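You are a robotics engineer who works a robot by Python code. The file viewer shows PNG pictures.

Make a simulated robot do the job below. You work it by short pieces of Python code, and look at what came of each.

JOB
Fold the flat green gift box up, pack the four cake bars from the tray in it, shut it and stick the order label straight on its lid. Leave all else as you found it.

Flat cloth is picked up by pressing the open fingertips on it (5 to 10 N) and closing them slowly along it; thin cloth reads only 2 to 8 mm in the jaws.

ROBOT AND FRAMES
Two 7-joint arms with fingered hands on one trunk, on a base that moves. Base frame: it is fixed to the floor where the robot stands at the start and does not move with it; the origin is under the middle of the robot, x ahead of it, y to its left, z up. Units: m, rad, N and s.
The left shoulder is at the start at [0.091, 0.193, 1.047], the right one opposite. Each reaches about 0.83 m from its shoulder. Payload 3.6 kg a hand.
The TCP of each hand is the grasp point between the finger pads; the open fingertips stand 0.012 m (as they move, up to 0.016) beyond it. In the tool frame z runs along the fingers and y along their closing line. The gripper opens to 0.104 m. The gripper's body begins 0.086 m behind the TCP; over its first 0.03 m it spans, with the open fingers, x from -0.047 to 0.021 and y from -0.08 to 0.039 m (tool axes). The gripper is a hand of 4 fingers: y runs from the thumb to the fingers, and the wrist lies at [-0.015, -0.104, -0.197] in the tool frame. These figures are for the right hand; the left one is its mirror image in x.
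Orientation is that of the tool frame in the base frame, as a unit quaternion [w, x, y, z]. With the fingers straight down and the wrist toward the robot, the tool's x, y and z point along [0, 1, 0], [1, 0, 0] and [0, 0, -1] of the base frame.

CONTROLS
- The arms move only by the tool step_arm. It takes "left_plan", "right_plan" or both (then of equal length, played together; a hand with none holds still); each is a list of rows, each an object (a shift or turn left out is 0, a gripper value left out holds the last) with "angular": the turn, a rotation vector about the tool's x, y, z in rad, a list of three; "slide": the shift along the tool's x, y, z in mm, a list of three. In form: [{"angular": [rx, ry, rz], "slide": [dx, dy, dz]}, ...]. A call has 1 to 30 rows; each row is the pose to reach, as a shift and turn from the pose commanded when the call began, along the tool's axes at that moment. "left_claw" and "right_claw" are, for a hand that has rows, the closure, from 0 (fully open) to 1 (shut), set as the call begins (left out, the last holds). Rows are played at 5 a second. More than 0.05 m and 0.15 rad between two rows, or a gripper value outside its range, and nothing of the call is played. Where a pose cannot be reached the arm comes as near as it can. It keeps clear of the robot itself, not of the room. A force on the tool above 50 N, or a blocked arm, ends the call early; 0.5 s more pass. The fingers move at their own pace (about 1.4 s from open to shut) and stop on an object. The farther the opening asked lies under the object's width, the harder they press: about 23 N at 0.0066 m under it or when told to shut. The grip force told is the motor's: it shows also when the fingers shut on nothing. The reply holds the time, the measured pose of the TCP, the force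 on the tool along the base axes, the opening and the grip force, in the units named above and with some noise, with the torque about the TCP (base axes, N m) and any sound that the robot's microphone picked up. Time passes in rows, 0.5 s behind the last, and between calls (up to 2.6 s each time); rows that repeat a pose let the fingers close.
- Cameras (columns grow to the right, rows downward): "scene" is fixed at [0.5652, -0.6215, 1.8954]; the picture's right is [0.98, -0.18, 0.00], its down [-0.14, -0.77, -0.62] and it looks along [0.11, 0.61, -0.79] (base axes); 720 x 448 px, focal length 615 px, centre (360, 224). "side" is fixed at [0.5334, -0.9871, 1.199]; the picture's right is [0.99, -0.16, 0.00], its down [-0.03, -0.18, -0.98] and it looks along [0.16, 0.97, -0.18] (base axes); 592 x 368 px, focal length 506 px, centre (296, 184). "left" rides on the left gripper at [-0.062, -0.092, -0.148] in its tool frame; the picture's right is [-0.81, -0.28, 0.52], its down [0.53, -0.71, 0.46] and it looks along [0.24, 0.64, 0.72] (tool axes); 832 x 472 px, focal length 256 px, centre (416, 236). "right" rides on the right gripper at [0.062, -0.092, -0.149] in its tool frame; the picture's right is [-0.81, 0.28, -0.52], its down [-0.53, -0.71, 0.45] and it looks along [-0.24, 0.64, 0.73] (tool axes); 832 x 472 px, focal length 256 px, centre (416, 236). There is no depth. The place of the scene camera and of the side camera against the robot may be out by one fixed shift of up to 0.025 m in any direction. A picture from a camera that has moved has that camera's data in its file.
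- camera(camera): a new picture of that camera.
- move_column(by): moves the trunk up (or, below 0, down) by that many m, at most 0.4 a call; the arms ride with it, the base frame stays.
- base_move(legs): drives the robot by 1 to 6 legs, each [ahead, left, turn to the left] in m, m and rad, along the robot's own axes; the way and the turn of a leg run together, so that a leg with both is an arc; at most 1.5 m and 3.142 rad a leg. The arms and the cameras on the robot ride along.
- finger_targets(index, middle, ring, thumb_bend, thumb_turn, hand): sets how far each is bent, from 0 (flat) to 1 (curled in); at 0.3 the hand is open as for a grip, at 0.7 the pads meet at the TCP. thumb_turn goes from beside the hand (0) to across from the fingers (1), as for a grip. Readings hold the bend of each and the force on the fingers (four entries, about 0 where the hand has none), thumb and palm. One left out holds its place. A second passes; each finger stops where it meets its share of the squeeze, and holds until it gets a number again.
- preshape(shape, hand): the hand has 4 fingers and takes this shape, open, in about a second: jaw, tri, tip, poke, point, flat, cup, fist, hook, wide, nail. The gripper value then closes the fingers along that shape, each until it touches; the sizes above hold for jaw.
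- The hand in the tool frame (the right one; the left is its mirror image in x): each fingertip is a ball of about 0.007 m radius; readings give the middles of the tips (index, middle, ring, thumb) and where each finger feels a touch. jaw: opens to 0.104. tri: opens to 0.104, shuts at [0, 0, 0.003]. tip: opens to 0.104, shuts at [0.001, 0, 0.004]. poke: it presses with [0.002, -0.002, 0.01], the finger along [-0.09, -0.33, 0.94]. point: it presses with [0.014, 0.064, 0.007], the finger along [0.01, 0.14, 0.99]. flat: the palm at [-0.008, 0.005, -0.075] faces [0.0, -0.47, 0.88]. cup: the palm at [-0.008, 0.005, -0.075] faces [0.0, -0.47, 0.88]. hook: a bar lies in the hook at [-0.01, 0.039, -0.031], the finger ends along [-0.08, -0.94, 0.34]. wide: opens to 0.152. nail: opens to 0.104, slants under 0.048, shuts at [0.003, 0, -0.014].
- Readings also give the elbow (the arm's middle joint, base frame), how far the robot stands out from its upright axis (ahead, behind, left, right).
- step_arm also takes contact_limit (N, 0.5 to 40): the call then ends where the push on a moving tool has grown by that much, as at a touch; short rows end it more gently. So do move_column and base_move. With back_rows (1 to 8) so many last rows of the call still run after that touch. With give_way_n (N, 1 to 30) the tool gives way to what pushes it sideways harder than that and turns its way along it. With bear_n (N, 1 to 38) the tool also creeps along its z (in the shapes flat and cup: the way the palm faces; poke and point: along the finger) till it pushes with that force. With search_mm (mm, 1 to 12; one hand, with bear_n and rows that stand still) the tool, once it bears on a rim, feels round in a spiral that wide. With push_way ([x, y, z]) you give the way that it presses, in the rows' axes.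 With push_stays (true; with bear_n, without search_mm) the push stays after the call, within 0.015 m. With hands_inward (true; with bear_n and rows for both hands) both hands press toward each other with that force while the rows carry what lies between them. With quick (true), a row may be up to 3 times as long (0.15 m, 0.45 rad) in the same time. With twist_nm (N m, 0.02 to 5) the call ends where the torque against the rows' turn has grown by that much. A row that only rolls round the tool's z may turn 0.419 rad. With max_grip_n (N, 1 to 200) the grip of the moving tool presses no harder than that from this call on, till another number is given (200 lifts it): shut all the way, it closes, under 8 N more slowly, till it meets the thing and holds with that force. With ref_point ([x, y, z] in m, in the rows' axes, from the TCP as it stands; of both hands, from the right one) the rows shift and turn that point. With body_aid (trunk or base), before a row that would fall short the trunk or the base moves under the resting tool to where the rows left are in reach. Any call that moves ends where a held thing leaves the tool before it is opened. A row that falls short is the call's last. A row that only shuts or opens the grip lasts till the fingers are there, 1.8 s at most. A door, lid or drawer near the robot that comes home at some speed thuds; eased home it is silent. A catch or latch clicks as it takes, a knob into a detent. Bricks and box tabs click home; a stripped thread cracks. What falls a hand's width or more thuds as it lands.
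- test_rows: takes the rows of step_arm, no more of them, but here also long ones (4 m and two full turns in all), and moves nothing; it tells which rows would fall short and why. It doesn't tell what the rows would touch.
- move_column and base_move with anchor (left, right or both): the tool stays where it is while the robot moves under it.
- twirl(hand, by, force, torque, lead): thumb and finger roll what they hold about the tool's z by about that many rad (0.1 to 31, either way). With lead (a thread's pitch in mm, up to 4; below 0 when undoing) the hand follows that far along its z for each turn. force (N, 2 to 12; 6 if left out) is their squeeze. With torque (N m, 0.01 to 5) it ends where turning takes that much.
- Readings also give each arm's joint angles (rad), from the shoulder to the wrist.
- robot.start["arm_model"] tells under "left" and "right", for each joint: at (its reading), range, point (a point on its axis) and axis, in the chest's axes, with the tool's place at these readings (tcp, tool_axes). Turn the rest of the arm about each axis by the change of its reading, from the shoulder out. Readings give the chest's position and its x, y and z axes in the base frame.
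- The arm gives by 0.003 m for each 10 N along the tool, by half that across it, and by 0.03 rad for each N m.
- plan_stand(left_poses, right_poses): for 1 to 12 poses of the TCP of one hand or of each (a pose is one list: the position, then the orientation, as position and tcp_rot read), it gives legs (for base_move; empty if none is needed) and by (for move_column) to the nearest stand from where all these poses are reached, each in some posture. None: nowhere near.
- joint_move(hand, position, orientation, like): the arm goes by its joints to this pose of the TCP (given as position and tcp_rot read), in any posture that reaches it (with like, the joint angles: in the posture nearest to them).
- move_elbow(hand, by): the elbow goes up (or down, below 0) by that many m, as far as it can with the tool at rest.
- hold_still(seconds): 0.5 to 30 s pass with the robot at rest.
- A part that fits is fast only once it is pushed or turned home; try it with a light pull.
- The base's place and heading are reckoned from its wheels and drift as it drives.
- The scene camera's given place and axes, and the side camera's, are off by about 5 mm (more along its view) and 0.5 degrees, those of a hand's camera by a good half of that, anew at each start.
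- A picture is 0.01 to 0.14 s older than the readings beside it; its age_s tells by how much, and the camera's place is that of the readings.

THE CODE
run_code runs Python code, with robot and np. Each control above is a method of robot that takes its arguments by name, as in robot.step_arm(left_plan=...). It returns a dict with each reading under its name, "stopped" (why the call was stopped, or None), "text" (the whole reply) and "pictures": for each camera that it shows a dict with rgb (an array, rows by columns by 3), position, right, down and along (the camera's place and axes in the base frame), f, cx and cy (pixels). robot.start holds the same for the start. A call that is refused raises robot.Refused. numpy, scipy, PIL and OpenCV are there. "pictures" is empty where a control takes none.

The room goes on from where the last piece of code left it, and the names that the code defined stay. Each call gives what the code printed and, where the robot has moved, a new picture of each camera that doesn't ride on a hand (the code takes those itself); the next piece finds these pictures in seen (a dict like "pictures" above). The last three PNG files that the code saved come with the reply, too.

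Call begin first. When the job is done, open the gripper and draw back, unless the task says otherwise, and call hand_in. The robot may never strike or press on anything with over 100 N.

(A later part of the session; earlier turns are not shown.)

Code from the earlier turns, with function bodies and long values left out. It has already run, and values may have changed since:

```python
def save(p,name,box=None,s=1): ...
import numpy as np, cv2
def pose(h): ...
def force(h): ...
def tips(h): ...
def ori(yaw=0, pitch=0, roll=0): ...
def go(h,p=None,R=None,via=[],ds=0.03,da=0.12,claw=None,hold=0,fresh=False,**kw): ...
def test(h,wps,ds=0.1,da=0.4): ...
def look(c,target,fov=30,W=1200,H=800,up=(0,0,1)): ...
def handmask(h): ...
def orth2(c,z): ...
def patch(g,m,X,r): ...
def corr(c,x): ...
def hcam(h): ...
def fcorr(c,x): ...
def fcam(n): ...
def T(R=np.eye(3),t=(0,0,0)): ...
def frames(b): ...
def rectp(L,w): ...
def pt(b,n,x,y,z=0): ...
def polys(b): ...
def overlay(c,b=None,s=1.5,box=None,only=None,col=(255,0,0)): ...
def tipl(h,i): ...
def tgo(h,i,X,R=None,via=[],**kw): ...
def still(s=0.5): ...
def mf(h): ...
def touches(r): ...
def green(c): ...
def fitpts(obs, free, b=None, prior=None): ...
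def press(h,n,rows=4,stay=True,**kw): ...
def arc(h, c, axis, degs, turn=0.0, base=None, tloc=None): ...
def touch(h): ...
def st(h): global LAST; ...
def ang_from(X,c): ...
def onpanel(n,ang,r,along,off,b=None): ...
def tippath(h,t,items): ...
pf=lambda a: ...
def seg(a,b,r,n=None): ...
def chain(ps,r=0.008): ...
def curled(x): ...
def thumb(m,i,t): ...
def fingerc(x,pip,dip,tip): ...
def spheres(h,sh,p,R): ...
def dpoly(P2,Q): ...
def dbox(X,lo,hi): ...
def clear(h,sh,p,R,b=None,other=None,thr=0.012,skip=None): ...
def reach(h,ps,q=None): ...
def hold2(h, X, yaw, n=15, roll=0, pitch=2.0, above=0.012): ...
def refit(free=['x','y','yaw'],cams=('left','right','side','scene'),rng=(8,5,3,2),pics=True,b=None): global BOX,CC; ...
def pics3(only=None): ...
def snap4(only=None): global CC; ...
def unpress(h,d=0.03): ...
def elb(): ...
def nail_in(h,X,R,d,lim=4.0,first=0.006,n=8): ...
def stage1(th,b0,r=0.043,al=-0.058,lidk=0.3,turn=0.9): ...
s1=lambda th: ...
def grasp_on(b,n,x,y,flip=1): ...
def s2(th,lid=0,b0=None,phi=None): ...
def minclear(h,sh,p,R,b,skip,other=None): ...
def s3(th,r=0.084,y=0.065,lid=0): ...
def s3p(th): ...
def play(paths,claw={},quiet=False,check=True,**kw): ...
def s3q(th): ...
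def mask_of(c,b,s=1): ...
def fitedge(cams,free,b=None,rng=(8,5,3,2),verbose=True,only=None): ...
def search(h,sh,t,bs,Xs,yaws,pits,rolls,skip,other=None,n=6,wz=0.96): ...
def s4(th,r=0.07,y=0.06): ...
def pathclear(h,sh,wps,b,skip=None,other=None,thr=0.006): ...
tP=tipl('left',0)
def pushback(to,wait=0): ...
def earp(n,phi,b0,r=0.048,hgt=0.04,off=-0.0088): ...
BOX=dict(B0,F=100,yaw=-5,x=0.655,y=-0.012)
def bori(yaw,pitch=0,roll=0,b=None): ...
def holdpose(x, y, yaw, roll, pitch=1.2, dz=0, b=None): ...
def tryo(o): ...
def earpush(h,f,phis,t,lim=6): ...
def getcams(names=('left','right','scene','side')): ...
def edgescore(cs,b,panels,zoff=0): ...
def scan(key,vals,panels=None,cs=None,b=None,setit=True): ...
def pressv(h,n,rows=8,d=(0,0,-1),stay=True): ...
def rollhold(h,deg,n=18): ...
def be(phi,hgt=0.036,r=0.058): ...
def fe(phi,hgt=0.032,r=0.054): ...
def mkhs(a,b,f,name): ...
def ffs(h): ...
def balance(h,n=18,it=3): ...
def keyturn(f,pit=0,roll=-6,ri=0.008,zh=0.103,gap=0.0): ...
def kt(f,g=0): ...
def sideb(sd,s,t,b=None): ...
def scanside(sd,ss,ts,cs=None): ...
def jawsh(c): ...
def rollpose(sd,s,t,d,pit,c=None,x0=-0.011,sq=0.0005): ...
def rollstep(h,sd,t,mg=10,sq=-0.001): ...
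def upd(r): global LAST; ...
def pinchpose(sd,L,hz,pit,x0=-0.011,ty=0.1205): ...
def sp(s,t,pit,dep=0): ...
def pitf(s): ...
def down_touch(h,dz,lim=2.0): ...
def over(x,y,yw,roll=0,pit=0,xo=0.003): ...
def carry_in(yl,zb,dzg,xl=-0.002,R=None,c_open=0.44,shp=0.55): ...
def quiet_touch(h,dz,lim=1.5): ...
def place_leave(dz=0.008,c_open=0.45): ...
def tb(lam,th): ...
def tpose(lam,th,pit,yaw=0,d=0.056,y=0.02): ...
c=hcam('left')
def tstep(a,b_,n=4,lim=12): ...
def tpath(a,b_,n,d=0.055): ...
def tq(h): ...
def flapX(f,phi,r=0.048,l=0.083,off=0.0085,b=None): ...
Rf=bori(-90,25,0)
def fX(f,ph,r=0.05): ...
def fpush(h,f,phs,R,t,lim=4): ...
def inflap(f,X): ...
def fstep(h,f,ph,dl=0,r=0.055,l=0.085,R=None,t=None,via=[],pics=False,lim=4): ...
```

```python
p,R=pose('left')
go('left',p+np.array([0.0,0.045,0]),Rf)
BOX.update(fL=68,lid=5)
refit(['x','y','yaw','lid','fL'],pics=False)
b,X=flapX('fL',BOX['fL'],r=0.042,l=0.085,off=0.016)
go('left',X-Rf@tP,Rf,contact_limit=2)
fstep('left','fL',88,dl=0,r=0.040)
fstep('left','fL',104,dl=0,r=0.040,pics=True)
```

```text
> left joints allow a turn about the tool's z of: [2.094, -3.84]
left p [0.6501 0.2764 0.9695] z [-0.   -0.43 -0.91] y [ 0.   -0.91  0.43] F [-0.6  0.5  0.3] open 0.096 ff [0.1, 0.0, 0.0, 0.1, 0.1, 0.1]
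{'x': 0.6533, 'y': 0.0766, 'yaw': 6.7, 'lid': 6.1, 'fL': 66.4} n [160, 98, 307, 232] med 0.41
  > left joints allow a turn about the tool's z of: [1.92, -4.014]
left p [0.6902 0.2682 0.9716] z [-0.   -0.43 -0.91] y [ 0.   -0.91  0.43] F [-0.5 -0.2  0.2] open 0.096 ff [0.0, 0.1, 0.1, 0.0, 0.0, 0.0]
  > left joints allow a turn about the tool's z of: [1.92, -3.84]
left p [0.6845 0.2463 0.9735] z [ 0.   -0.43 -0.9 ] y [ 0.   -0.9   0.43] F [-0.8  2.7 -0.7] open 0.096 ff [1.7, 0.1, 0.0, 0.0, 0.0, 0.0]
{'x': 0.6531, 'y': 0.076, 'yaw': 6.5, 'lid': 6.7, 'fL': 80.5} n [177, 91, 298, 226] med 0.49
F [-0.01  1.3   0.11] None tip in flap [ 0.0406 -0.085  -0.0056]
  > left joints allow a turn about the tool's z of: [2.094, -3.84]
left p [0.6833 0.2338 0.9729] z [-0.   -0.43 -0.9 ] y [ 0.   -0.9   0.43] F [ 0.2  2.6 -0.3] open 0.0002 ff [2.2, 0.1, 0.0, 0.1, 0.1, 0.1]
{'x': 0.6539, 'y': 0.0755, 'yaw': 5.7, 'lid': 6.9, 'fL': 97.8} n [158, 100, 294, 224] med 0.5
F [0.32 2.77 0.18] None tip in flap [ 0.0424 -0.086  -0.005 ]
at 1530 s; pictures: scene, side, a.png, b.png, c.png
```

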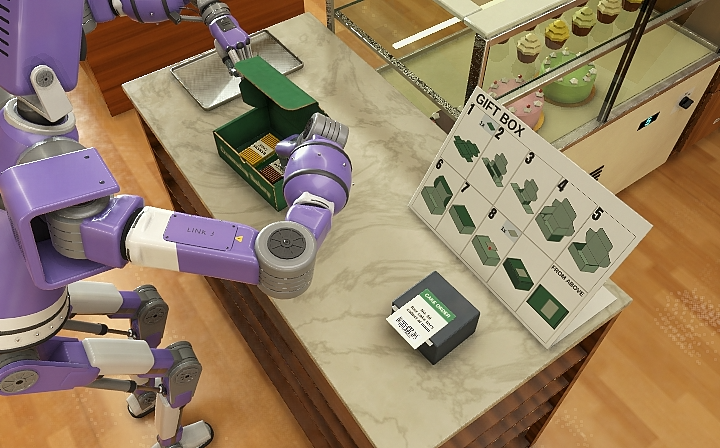

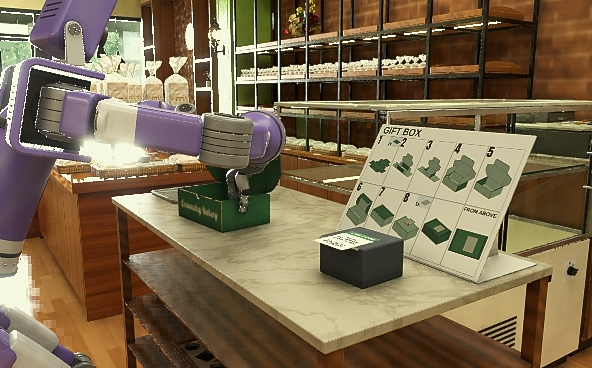

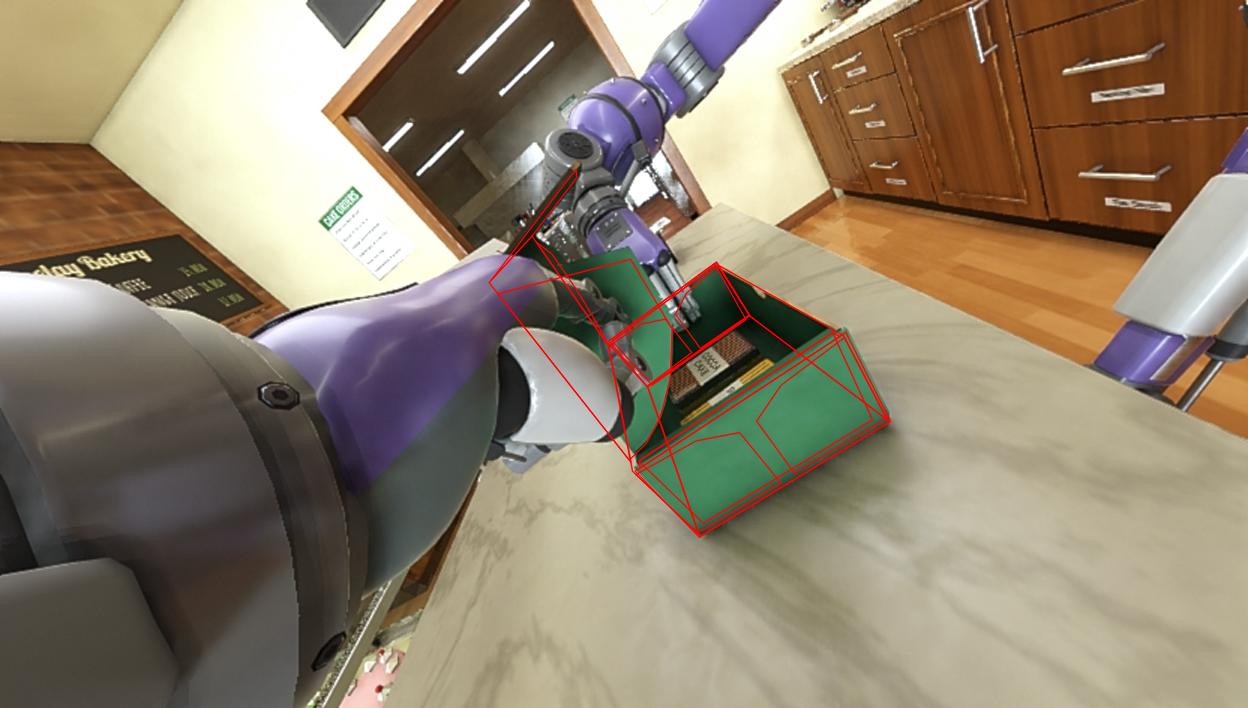

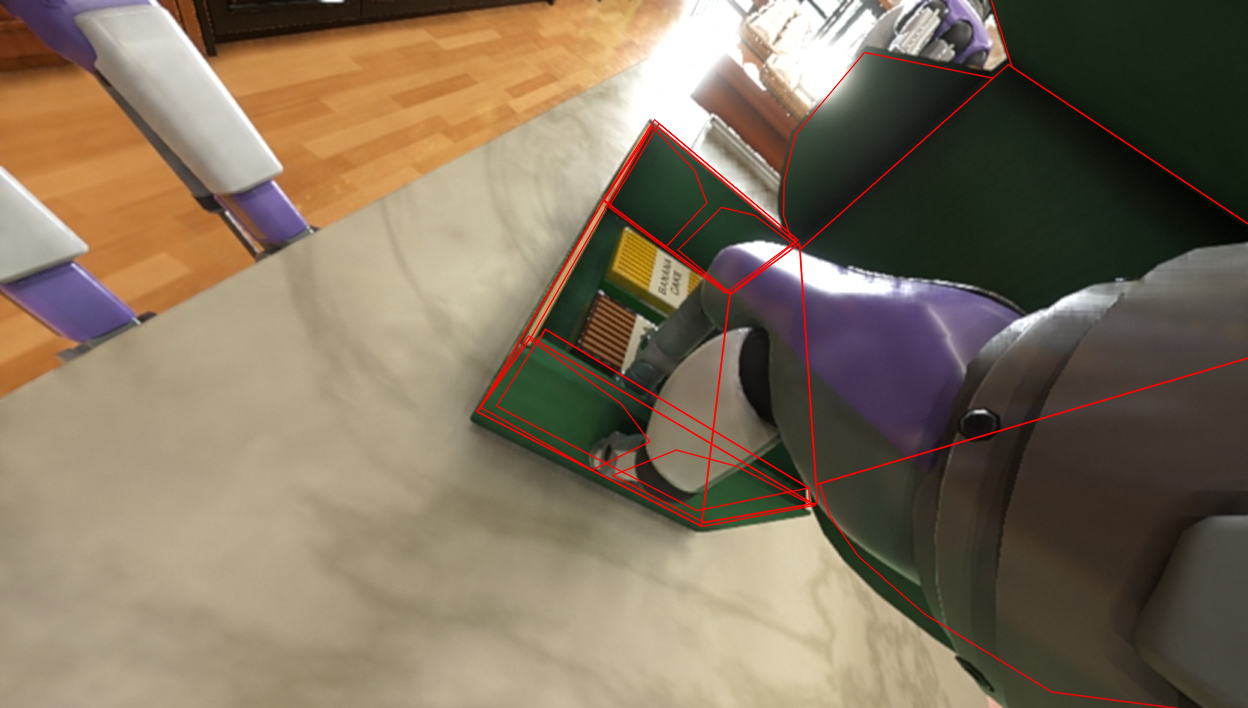

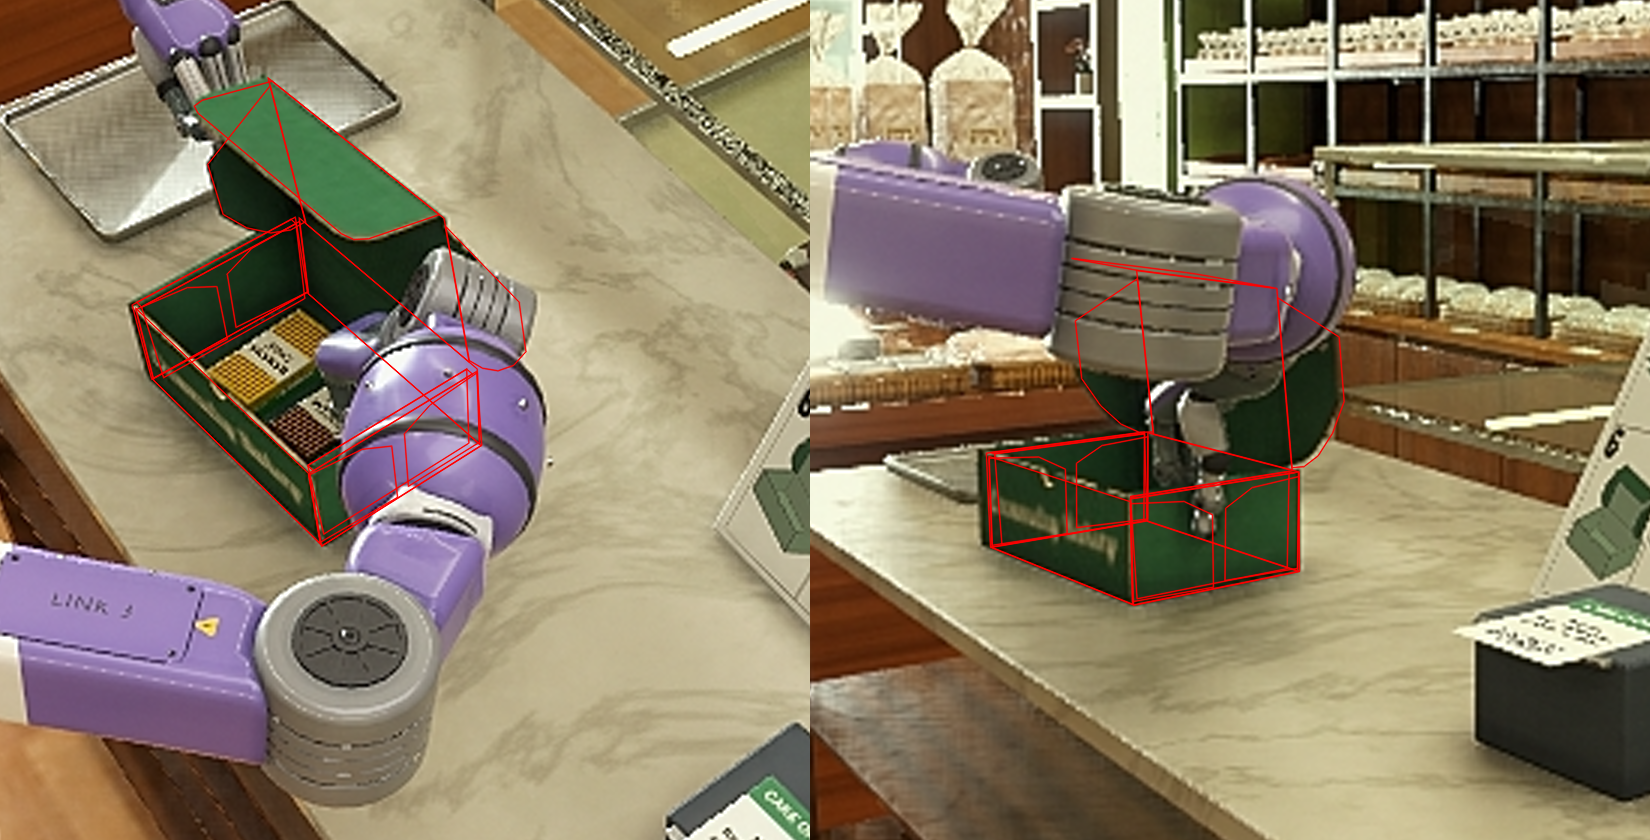

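```python
fstep('left','fL',115,dl=0,r=0.042)
fstep('left','fL',123,dl=0,r=float(np.clip(inflap('fL',tips('left')[0])[0]-0.002,0.035,0.05)),pics=True)
```

```text
> left joints allow a turn about the tool's z of: [2.094, -0.873]
left p [0.6844 0.2259 0.9728] z [ 0.   -0.43 -0.9 ] y [-0.   -0.9   0.43] F [0.6 1.4 1.2] open 0.0963 ff [1.3, 0.0, 0.0, 0.0, 0.0, 0.1]
{'x': 0.6586, 'y': 0.0736, 'yaw': 3.1, 'lid': 5.3, 'fL': 104.8} n [130, 171, 299, 224] med 0.57
F [-0.21  1.    0.45] None tip in flap [ 0.054  -0.0855 -0.0094]
  > left joints allow a turn about the tool's z of: [2.094, -0.873]
left p [0.6923 0.2121 0.9736] z [ 0.   -0.43 -0.9 ] y [ 0.   -0.9   0.43] F [-1.   2.2 -0.6] open 0.0001 ff [1.3, 0.1, 0.0, 0.1, 0.1, 0.1]
{'x': 0.6641, 'y': 0.0745, 'yaw': 0.4, 'lid': 4.6, 'fL': 114.9} n [130, 217, 297, 237] med 0.74
F [-0.18  1.57 -0.03] None tip in flap [ 0.0598 -0.0843 -0.0072]
at 1533 s; pictures: scene, side, a.png, b.png, c.png
```

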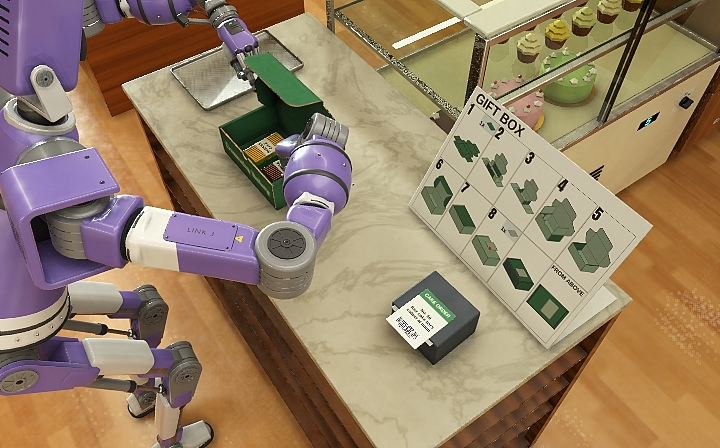

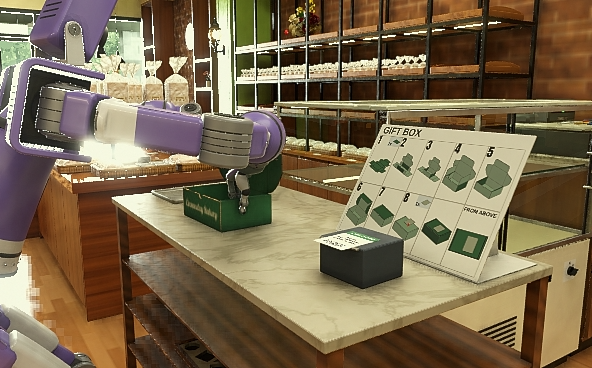

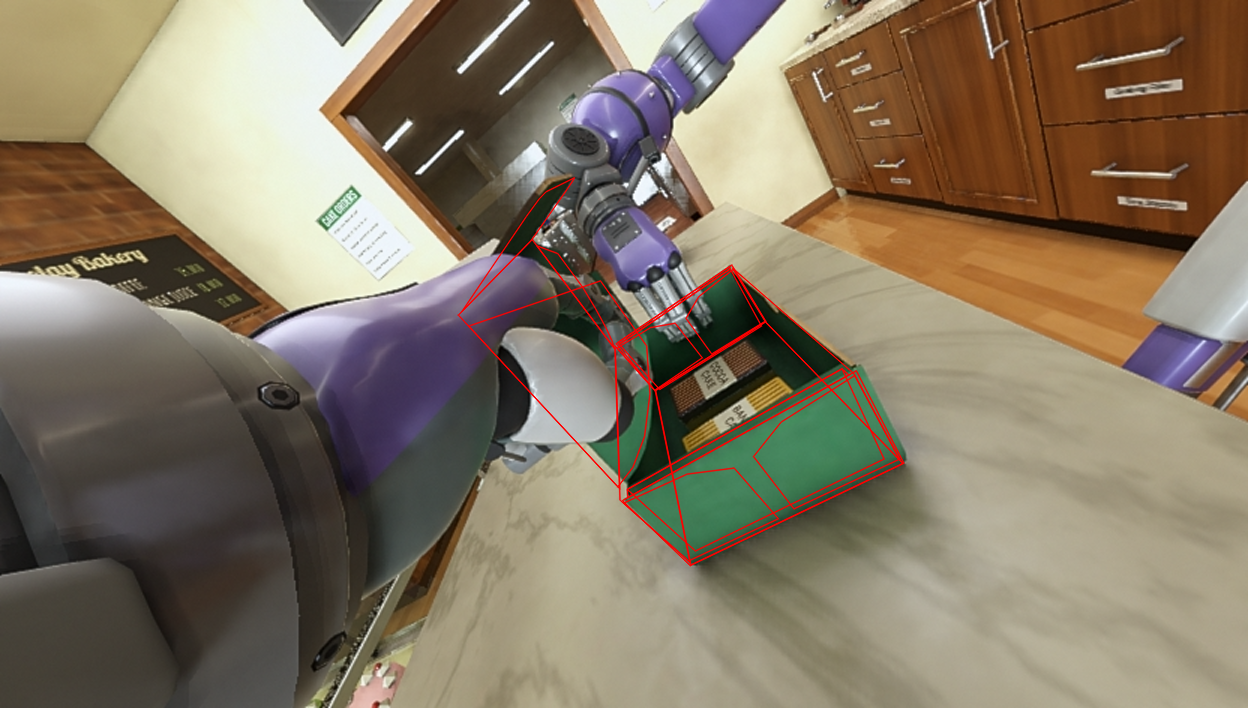

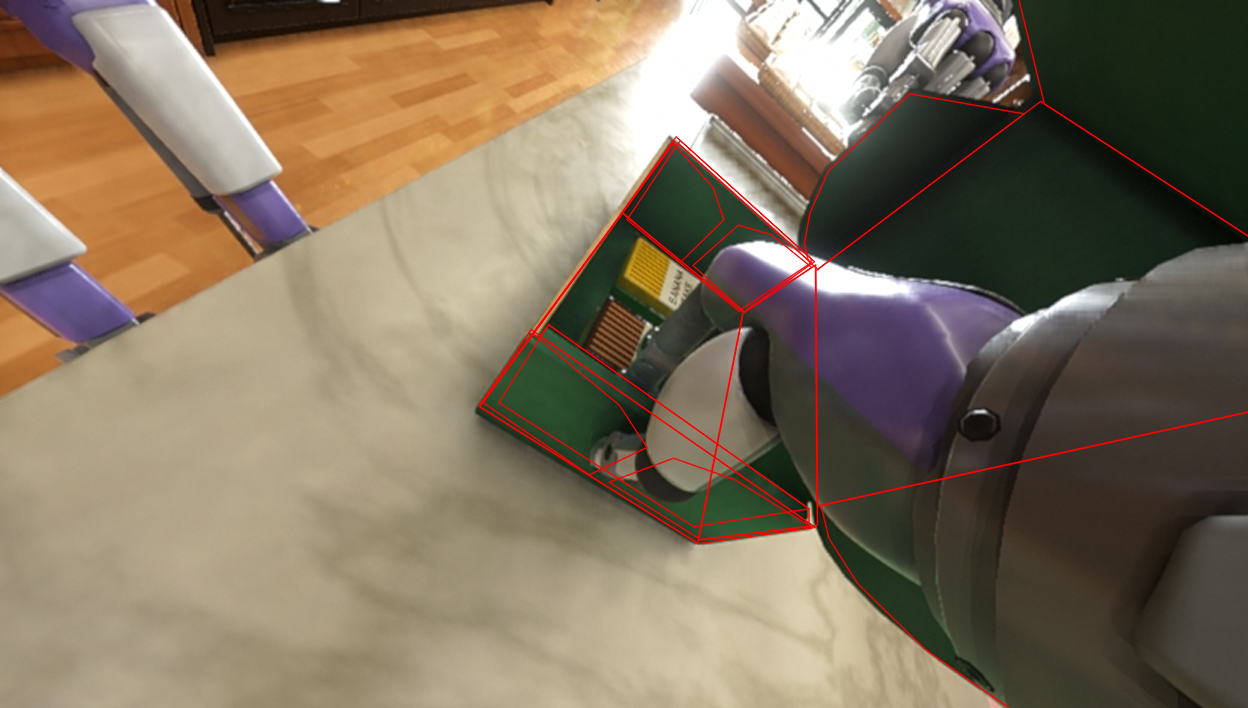

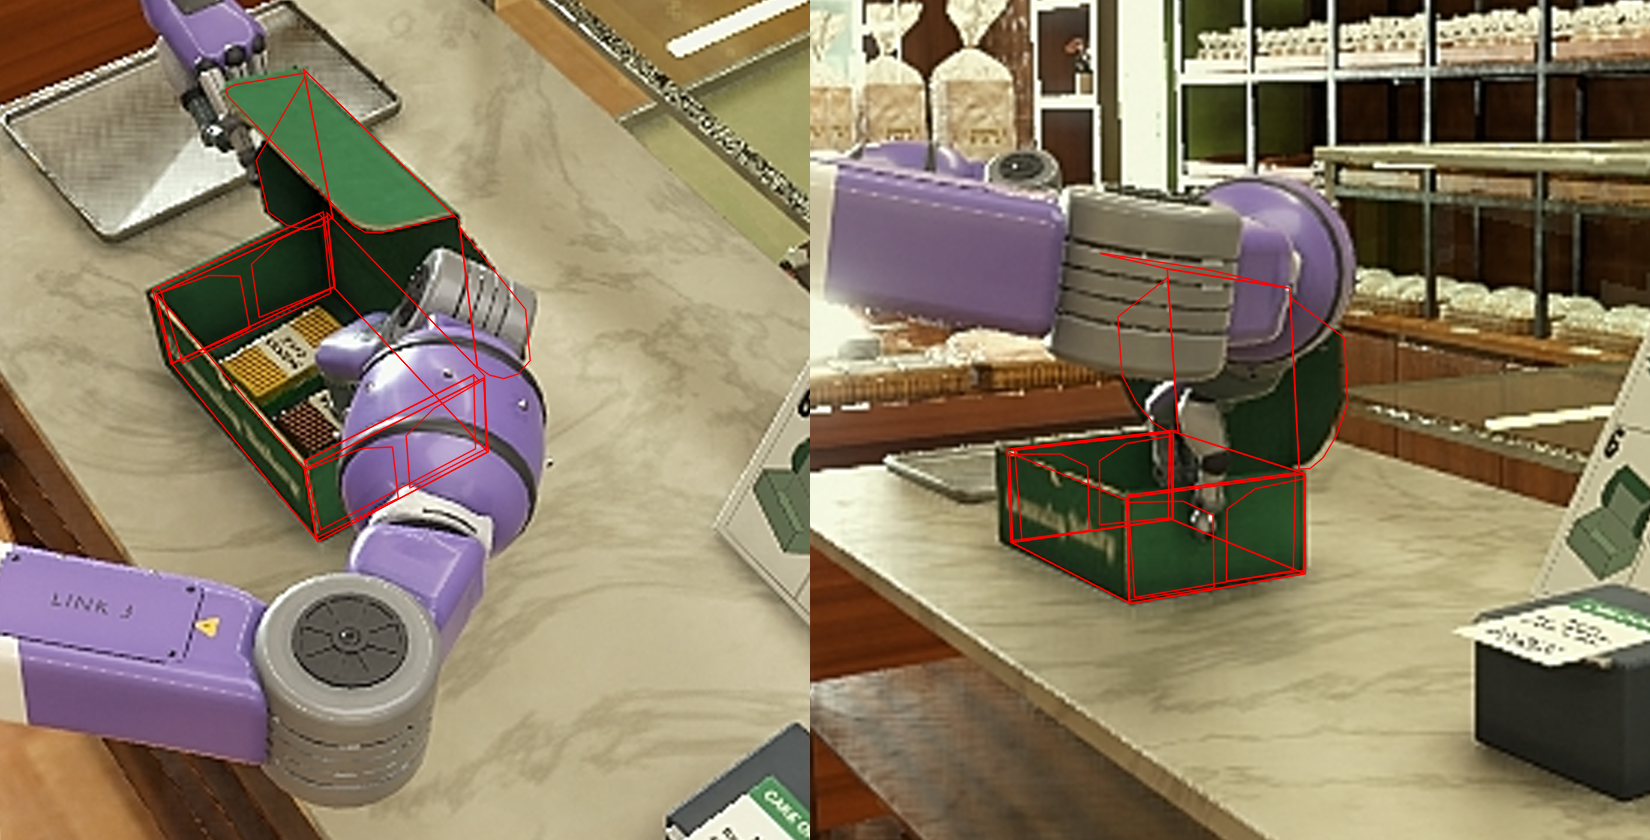

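```python
p,R=pose('left')
go('left',p+np.array([-0.005,0.06,0]),Rf)
go('left',np.array([0.58,0.21,1.06]),ori(-25,30),via=[(np.array([0.62,0.28,1.03]),ori(-60,25))])
BOX.update(fL=87,lid=6)
refit(['x','y','yaw','lid','fL','tuck'],pics=True)
c=hcam('left'); save(look(c,pt(BOX,'fL',0.02,-0.06,0),50),'b.png')
```

```text
> left joints allow a turn about the tool's z of: [1.92, -4.014]
left p [0.6884 0.2725 0.9741] z [ 0.   -0.43 -0.9 ] y [ 0.   -0.9   0.43] F [-0.1  0.  -0.2] open 0.0958 ff [0.0, 0.0, 0.0, 0.1, 0.0, 0.1]
Traceback (most recent call last):
  File "code191", line 3, in <module>
    go('left',np.array([0.58,0.21,1.06]),ori(-25,30),via=[(np.array([0.62,0.28,1.03]),ori(-60,25))])
    ~~^^^^^^^^^^^^^^^^^^^^^^^^^^^^^^^^^^^^^^^^^^^^^^^^^^^^^^^^^^^^^^^^^^^^^^^^^^^^^^^^^^^^^^^^^^^^^^
  File "code62", line 8, in play
    if not t.startswith('every row'): raise RuntimeError(h+': '+t[:400])
                                      ^^^^^^^^^^^^^^^^^^^^^^^^^^^^^^^^^^
RuntimeError: left: left hand would fall short: row 9, 10, 11 (row 9: joint 4 at its end (1 is at the shoulder); short by 0.007 m and 0.052 rad; the last pose is in reach with the trunk moved by 0.15 m; with body_aid the robot looks for a place from which the rows are in reach)
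left fingertips at the last pose, as now bent (base frame): [[0.474, 0.464, 1.094], [0.385, 0.489, 1.108], [0.38, 0.504, 1.11], [0.433, 0.46,
at 1534 s; pictures: scene, side
```

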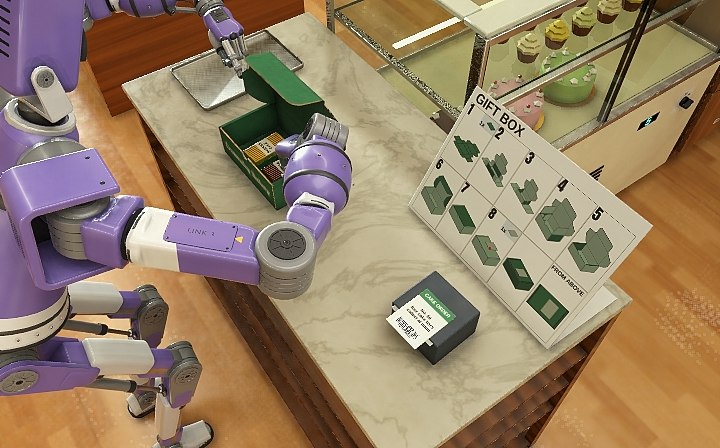

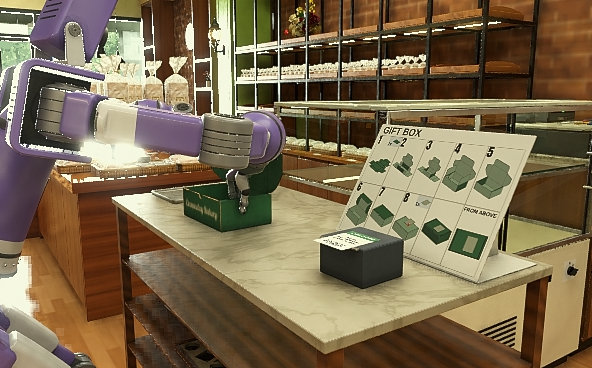

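```python
BOX.update(fL=87,lid=6)
w=[(np.array([0.665,0.275,1.01]),ori(-55,10)),(np.array([0.655,0.245,1.03]),ori(-10,0))]
print(test('left',w)); print(pathclear('left','point',[pose('left')]+w,BOX,thr=0.025))
go('left',*w[-1],via=w[:-1])
refit(['x','y','yaw','lid','fL','tuck'],pics=True)
c=hcam('left'); save(look(c,pt(BOX,'fL',0.02,-0.06,0),50),'b.png')
```

```text
every row is in reach
left fingertips at the last pose, as now bent (base frame): [[0.538, 0.544, 1.032], [0.464, 0.55, 1.089], [0.458, 0.563, 1.093], [0.508, 0.532, 1.058]]
{}
  > left joints allow a turn about the tool's z of: [3.665, -2.443]
left p [0.6553 0.2448 1.0307] z [ 0. -0. -1.] y [ 0.98 -0.17  0.  ] F [-0.6 -0.5 -0.2] open 0.0002 ff [0.0, 0.1, 0.0, 0.0, 0.0, 0.0]
{'x': 0.6655, 'y': 0.0756, 'yaw': -0.3, 'lid': 3.3, 'fL': 92.7, 'tuck': 75.3} n [236, 202, 284, 234] med 0.78
at 1537 s; pictures: scene, side, a.png, c.png, b.png
```

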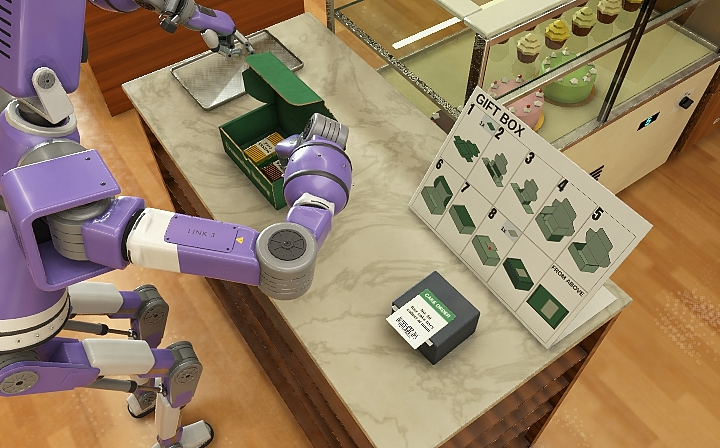

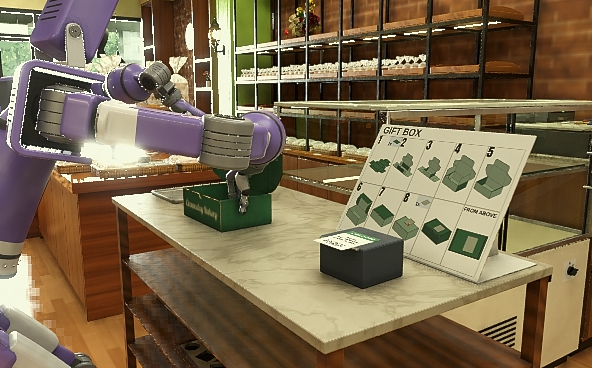

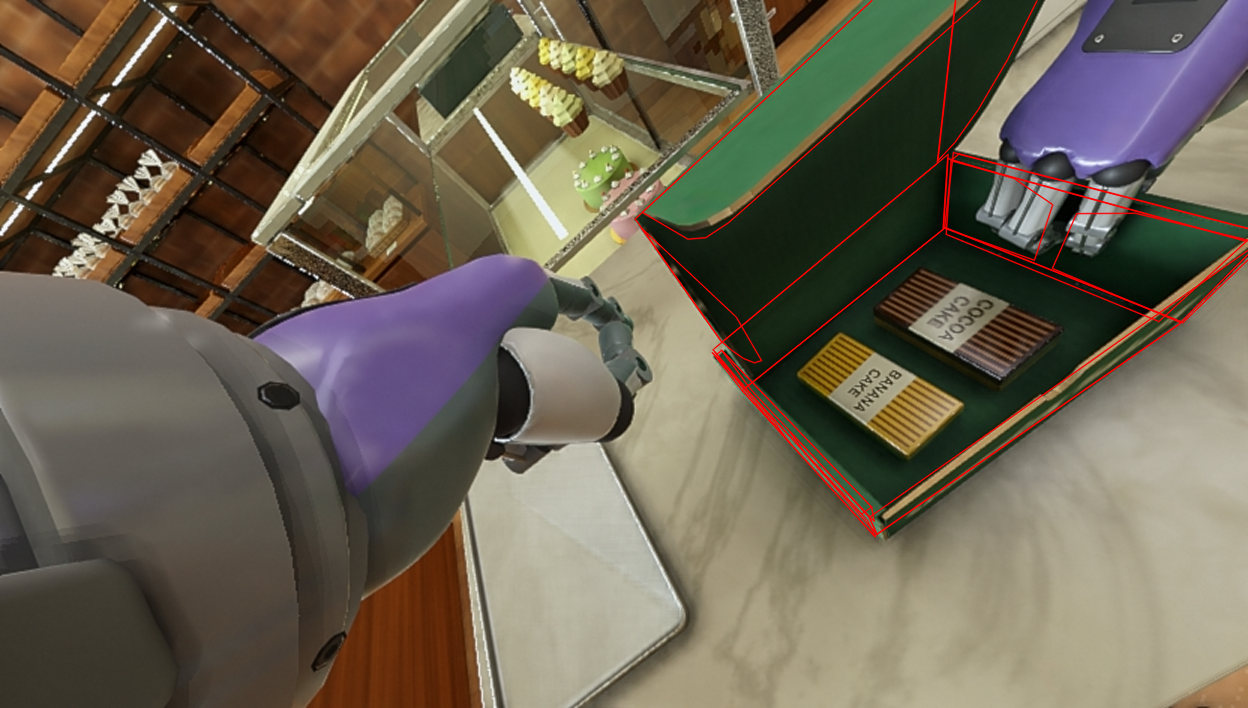

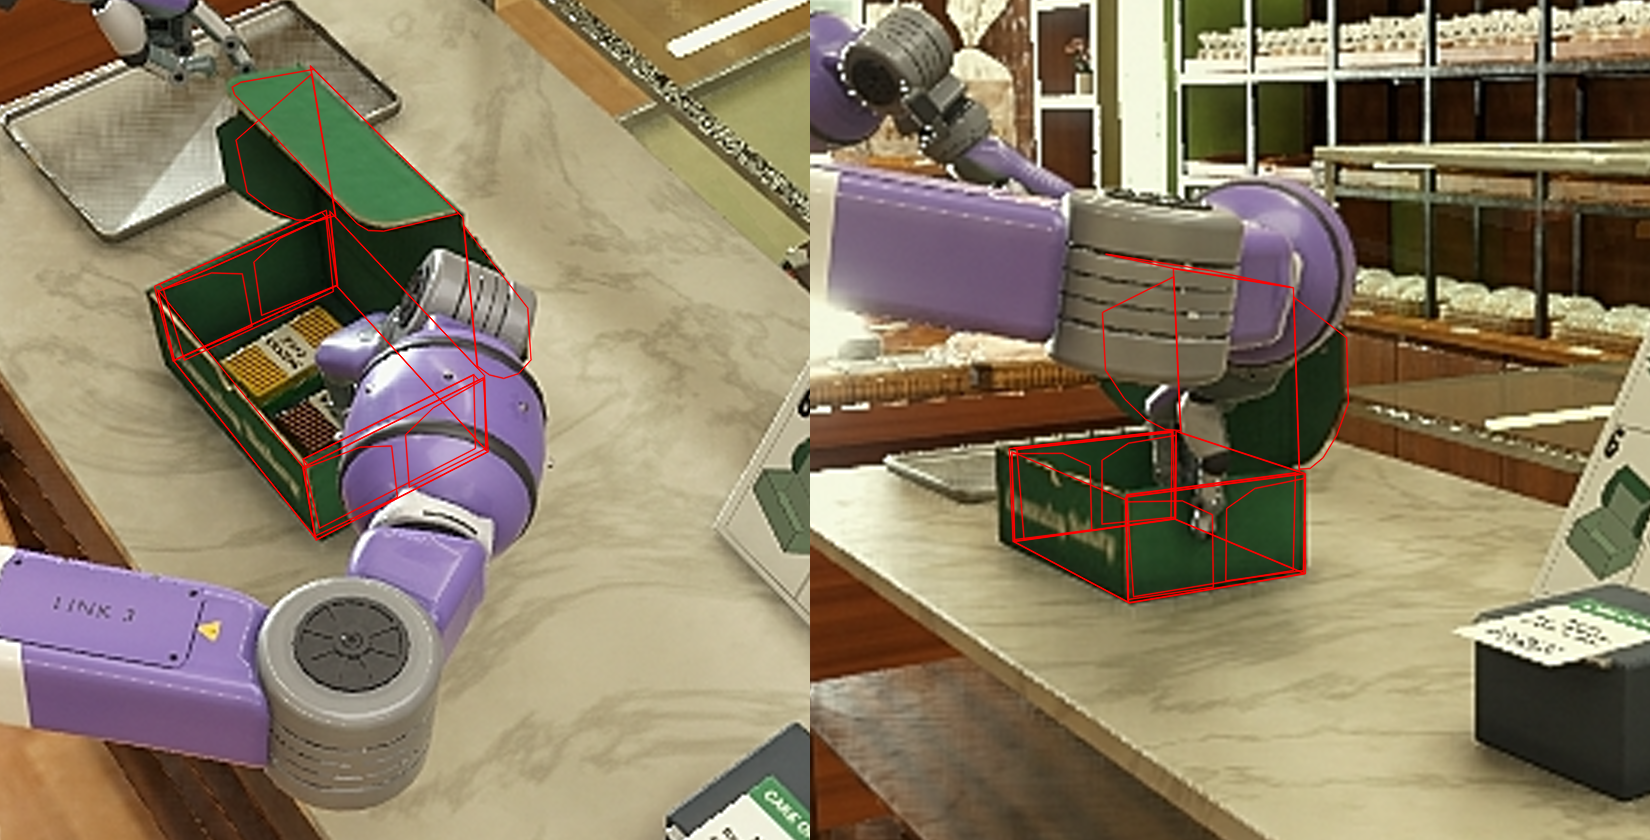

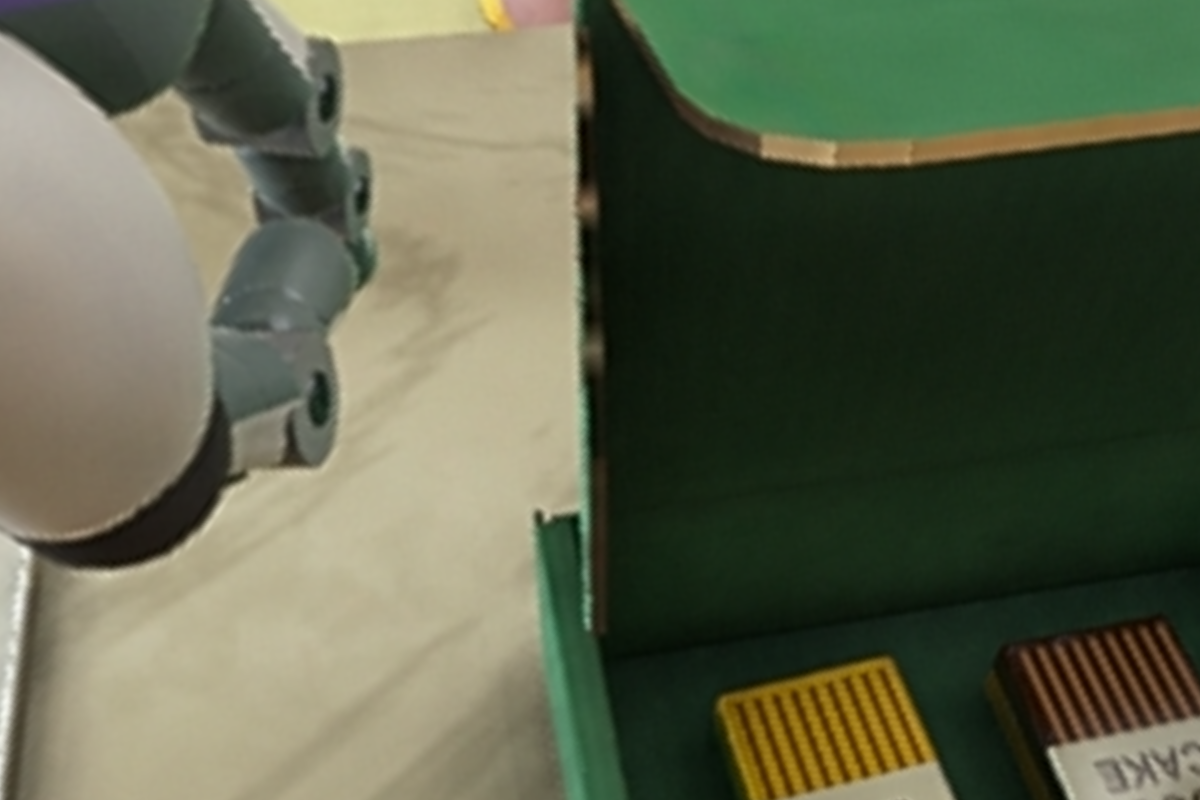

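```python
BOX.update(x=0.6635,y=0.0755,yaw=0.8,lid=4.5,fL=84,tuck=74)
Rf=bori(-88,25,0)
b,X=flapX('fL',84,r=0.036,l=0.085,off=0.02)
w=[(np.array([0.665,0.285,1.01]),ori(-55,10)),(X-Rf@tP+np.array([0,0.02,0]),Rf),(X-Rf@tP,Rf)]
print(pathclear('left','point',[pose('left')]+w,BOX,thr=0.02))
go('left',*w[-1],via=w[:-1])
fstep('left','fL',104,dl=0,r=0.036)
fstep('left','fL',118,dl=0,r=0.040)
```

```text
{'fL': (13, [-13, 61, 2])}
  > left joints allow a turn about the tool's z of: [1.745, -4.014]
left p [0.711  0.2562 0.9757] z [ 0.02 -0.43 -0.9 ] y [ 0.04 -0.9   0.43] F [-0.4 -0.1  0.4] open 0.0002 ff [0.0, 0.0, 0.0, 0.0, 0.1, 0.1]
  > left joints allow a turn about the tool's z of: [1.92, -0.873]
left p [0.7088 0.233  0.9761] z [ 0.02 -0.43 -0.9 ] y [ 0.04 -0.9   0.43] F [-0.1  1.2 -0.6] open 0.0961 ff [1.7, 0.1, 0.1, 0.0, 0.1, 0.0]
{'x': 0.6637, 'y': 0.0757, 'yaw': 0.9, 'lid': 4.2, 'fL': 100.8} n [192, 181, 297, 237] med 0.59
F [0.04 1.88 0.04] None tip in flap [ 0.0359 -0.0862 -0.0073]
  > left joints allow a turn about the tool's z of: [1.92, -0.873]
left p [0.7062 0.2228 0.9757] z [ 0.02 -0.43 -0.9 ] y [ 0.04 -0.9   0.43] F [-1.2  1.5  0. ] open 0.0 ff [1.4, 0.0, 0.0, 0.0, 0.0, 0.0]
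{'x': 0.6665, 'y': 0.0734, 'yaw': -0.6, 'lid': 4.3, 'fL': 111.4} n [181, 222, 279, 228] med 0.78
F [-0.11  1.83 -0.56] None tip in flap [ 0.0454 -0.0868 -0.0087]
at 1543 s; pictures: scene, side
```

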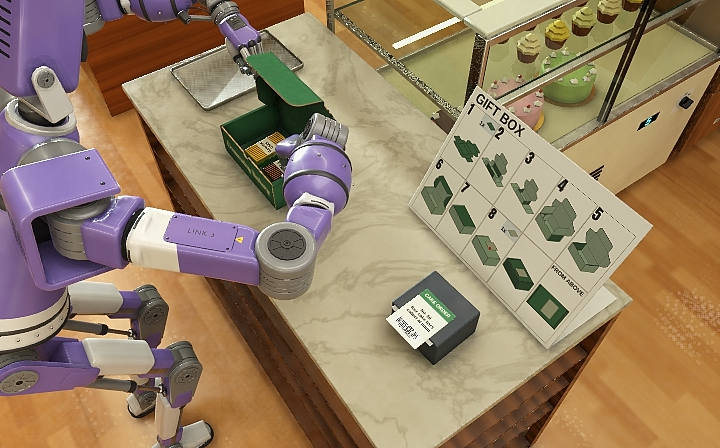

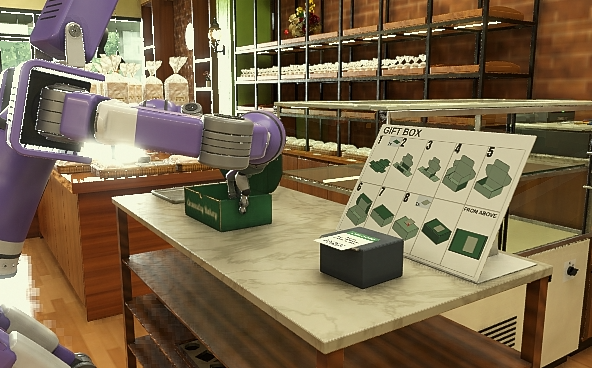

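```python
fstep('left','fL',126,dl=0,r=0.046,pics=True)
```

```text
> left joints allow a turn about the tool's z of: [1.92, -0.873]
left p [0.7077 0.2105 0.975 ] z [ 0.02 -0.43 -0.9 ] y [ 0.04 -0.9   0.43] F [-0.5  1.1  0.4] open 0.0963 ff [1.9, 0.0, 0.0, 0.0, 0.0, 0.0]
{'x': 0.6674, 'y': 0.0733, 'yaw': -1.1, 'lid': 3.5, 'fL': 122.1} n [169, 204, 283, 235] med 0.73
F [-0.8   1.71 -0.32] None tip in flap [ 0.0499 -0.0844 -0.0091]
at 1544 s; pictures: scene, side, a.png, b.png, c.png
```

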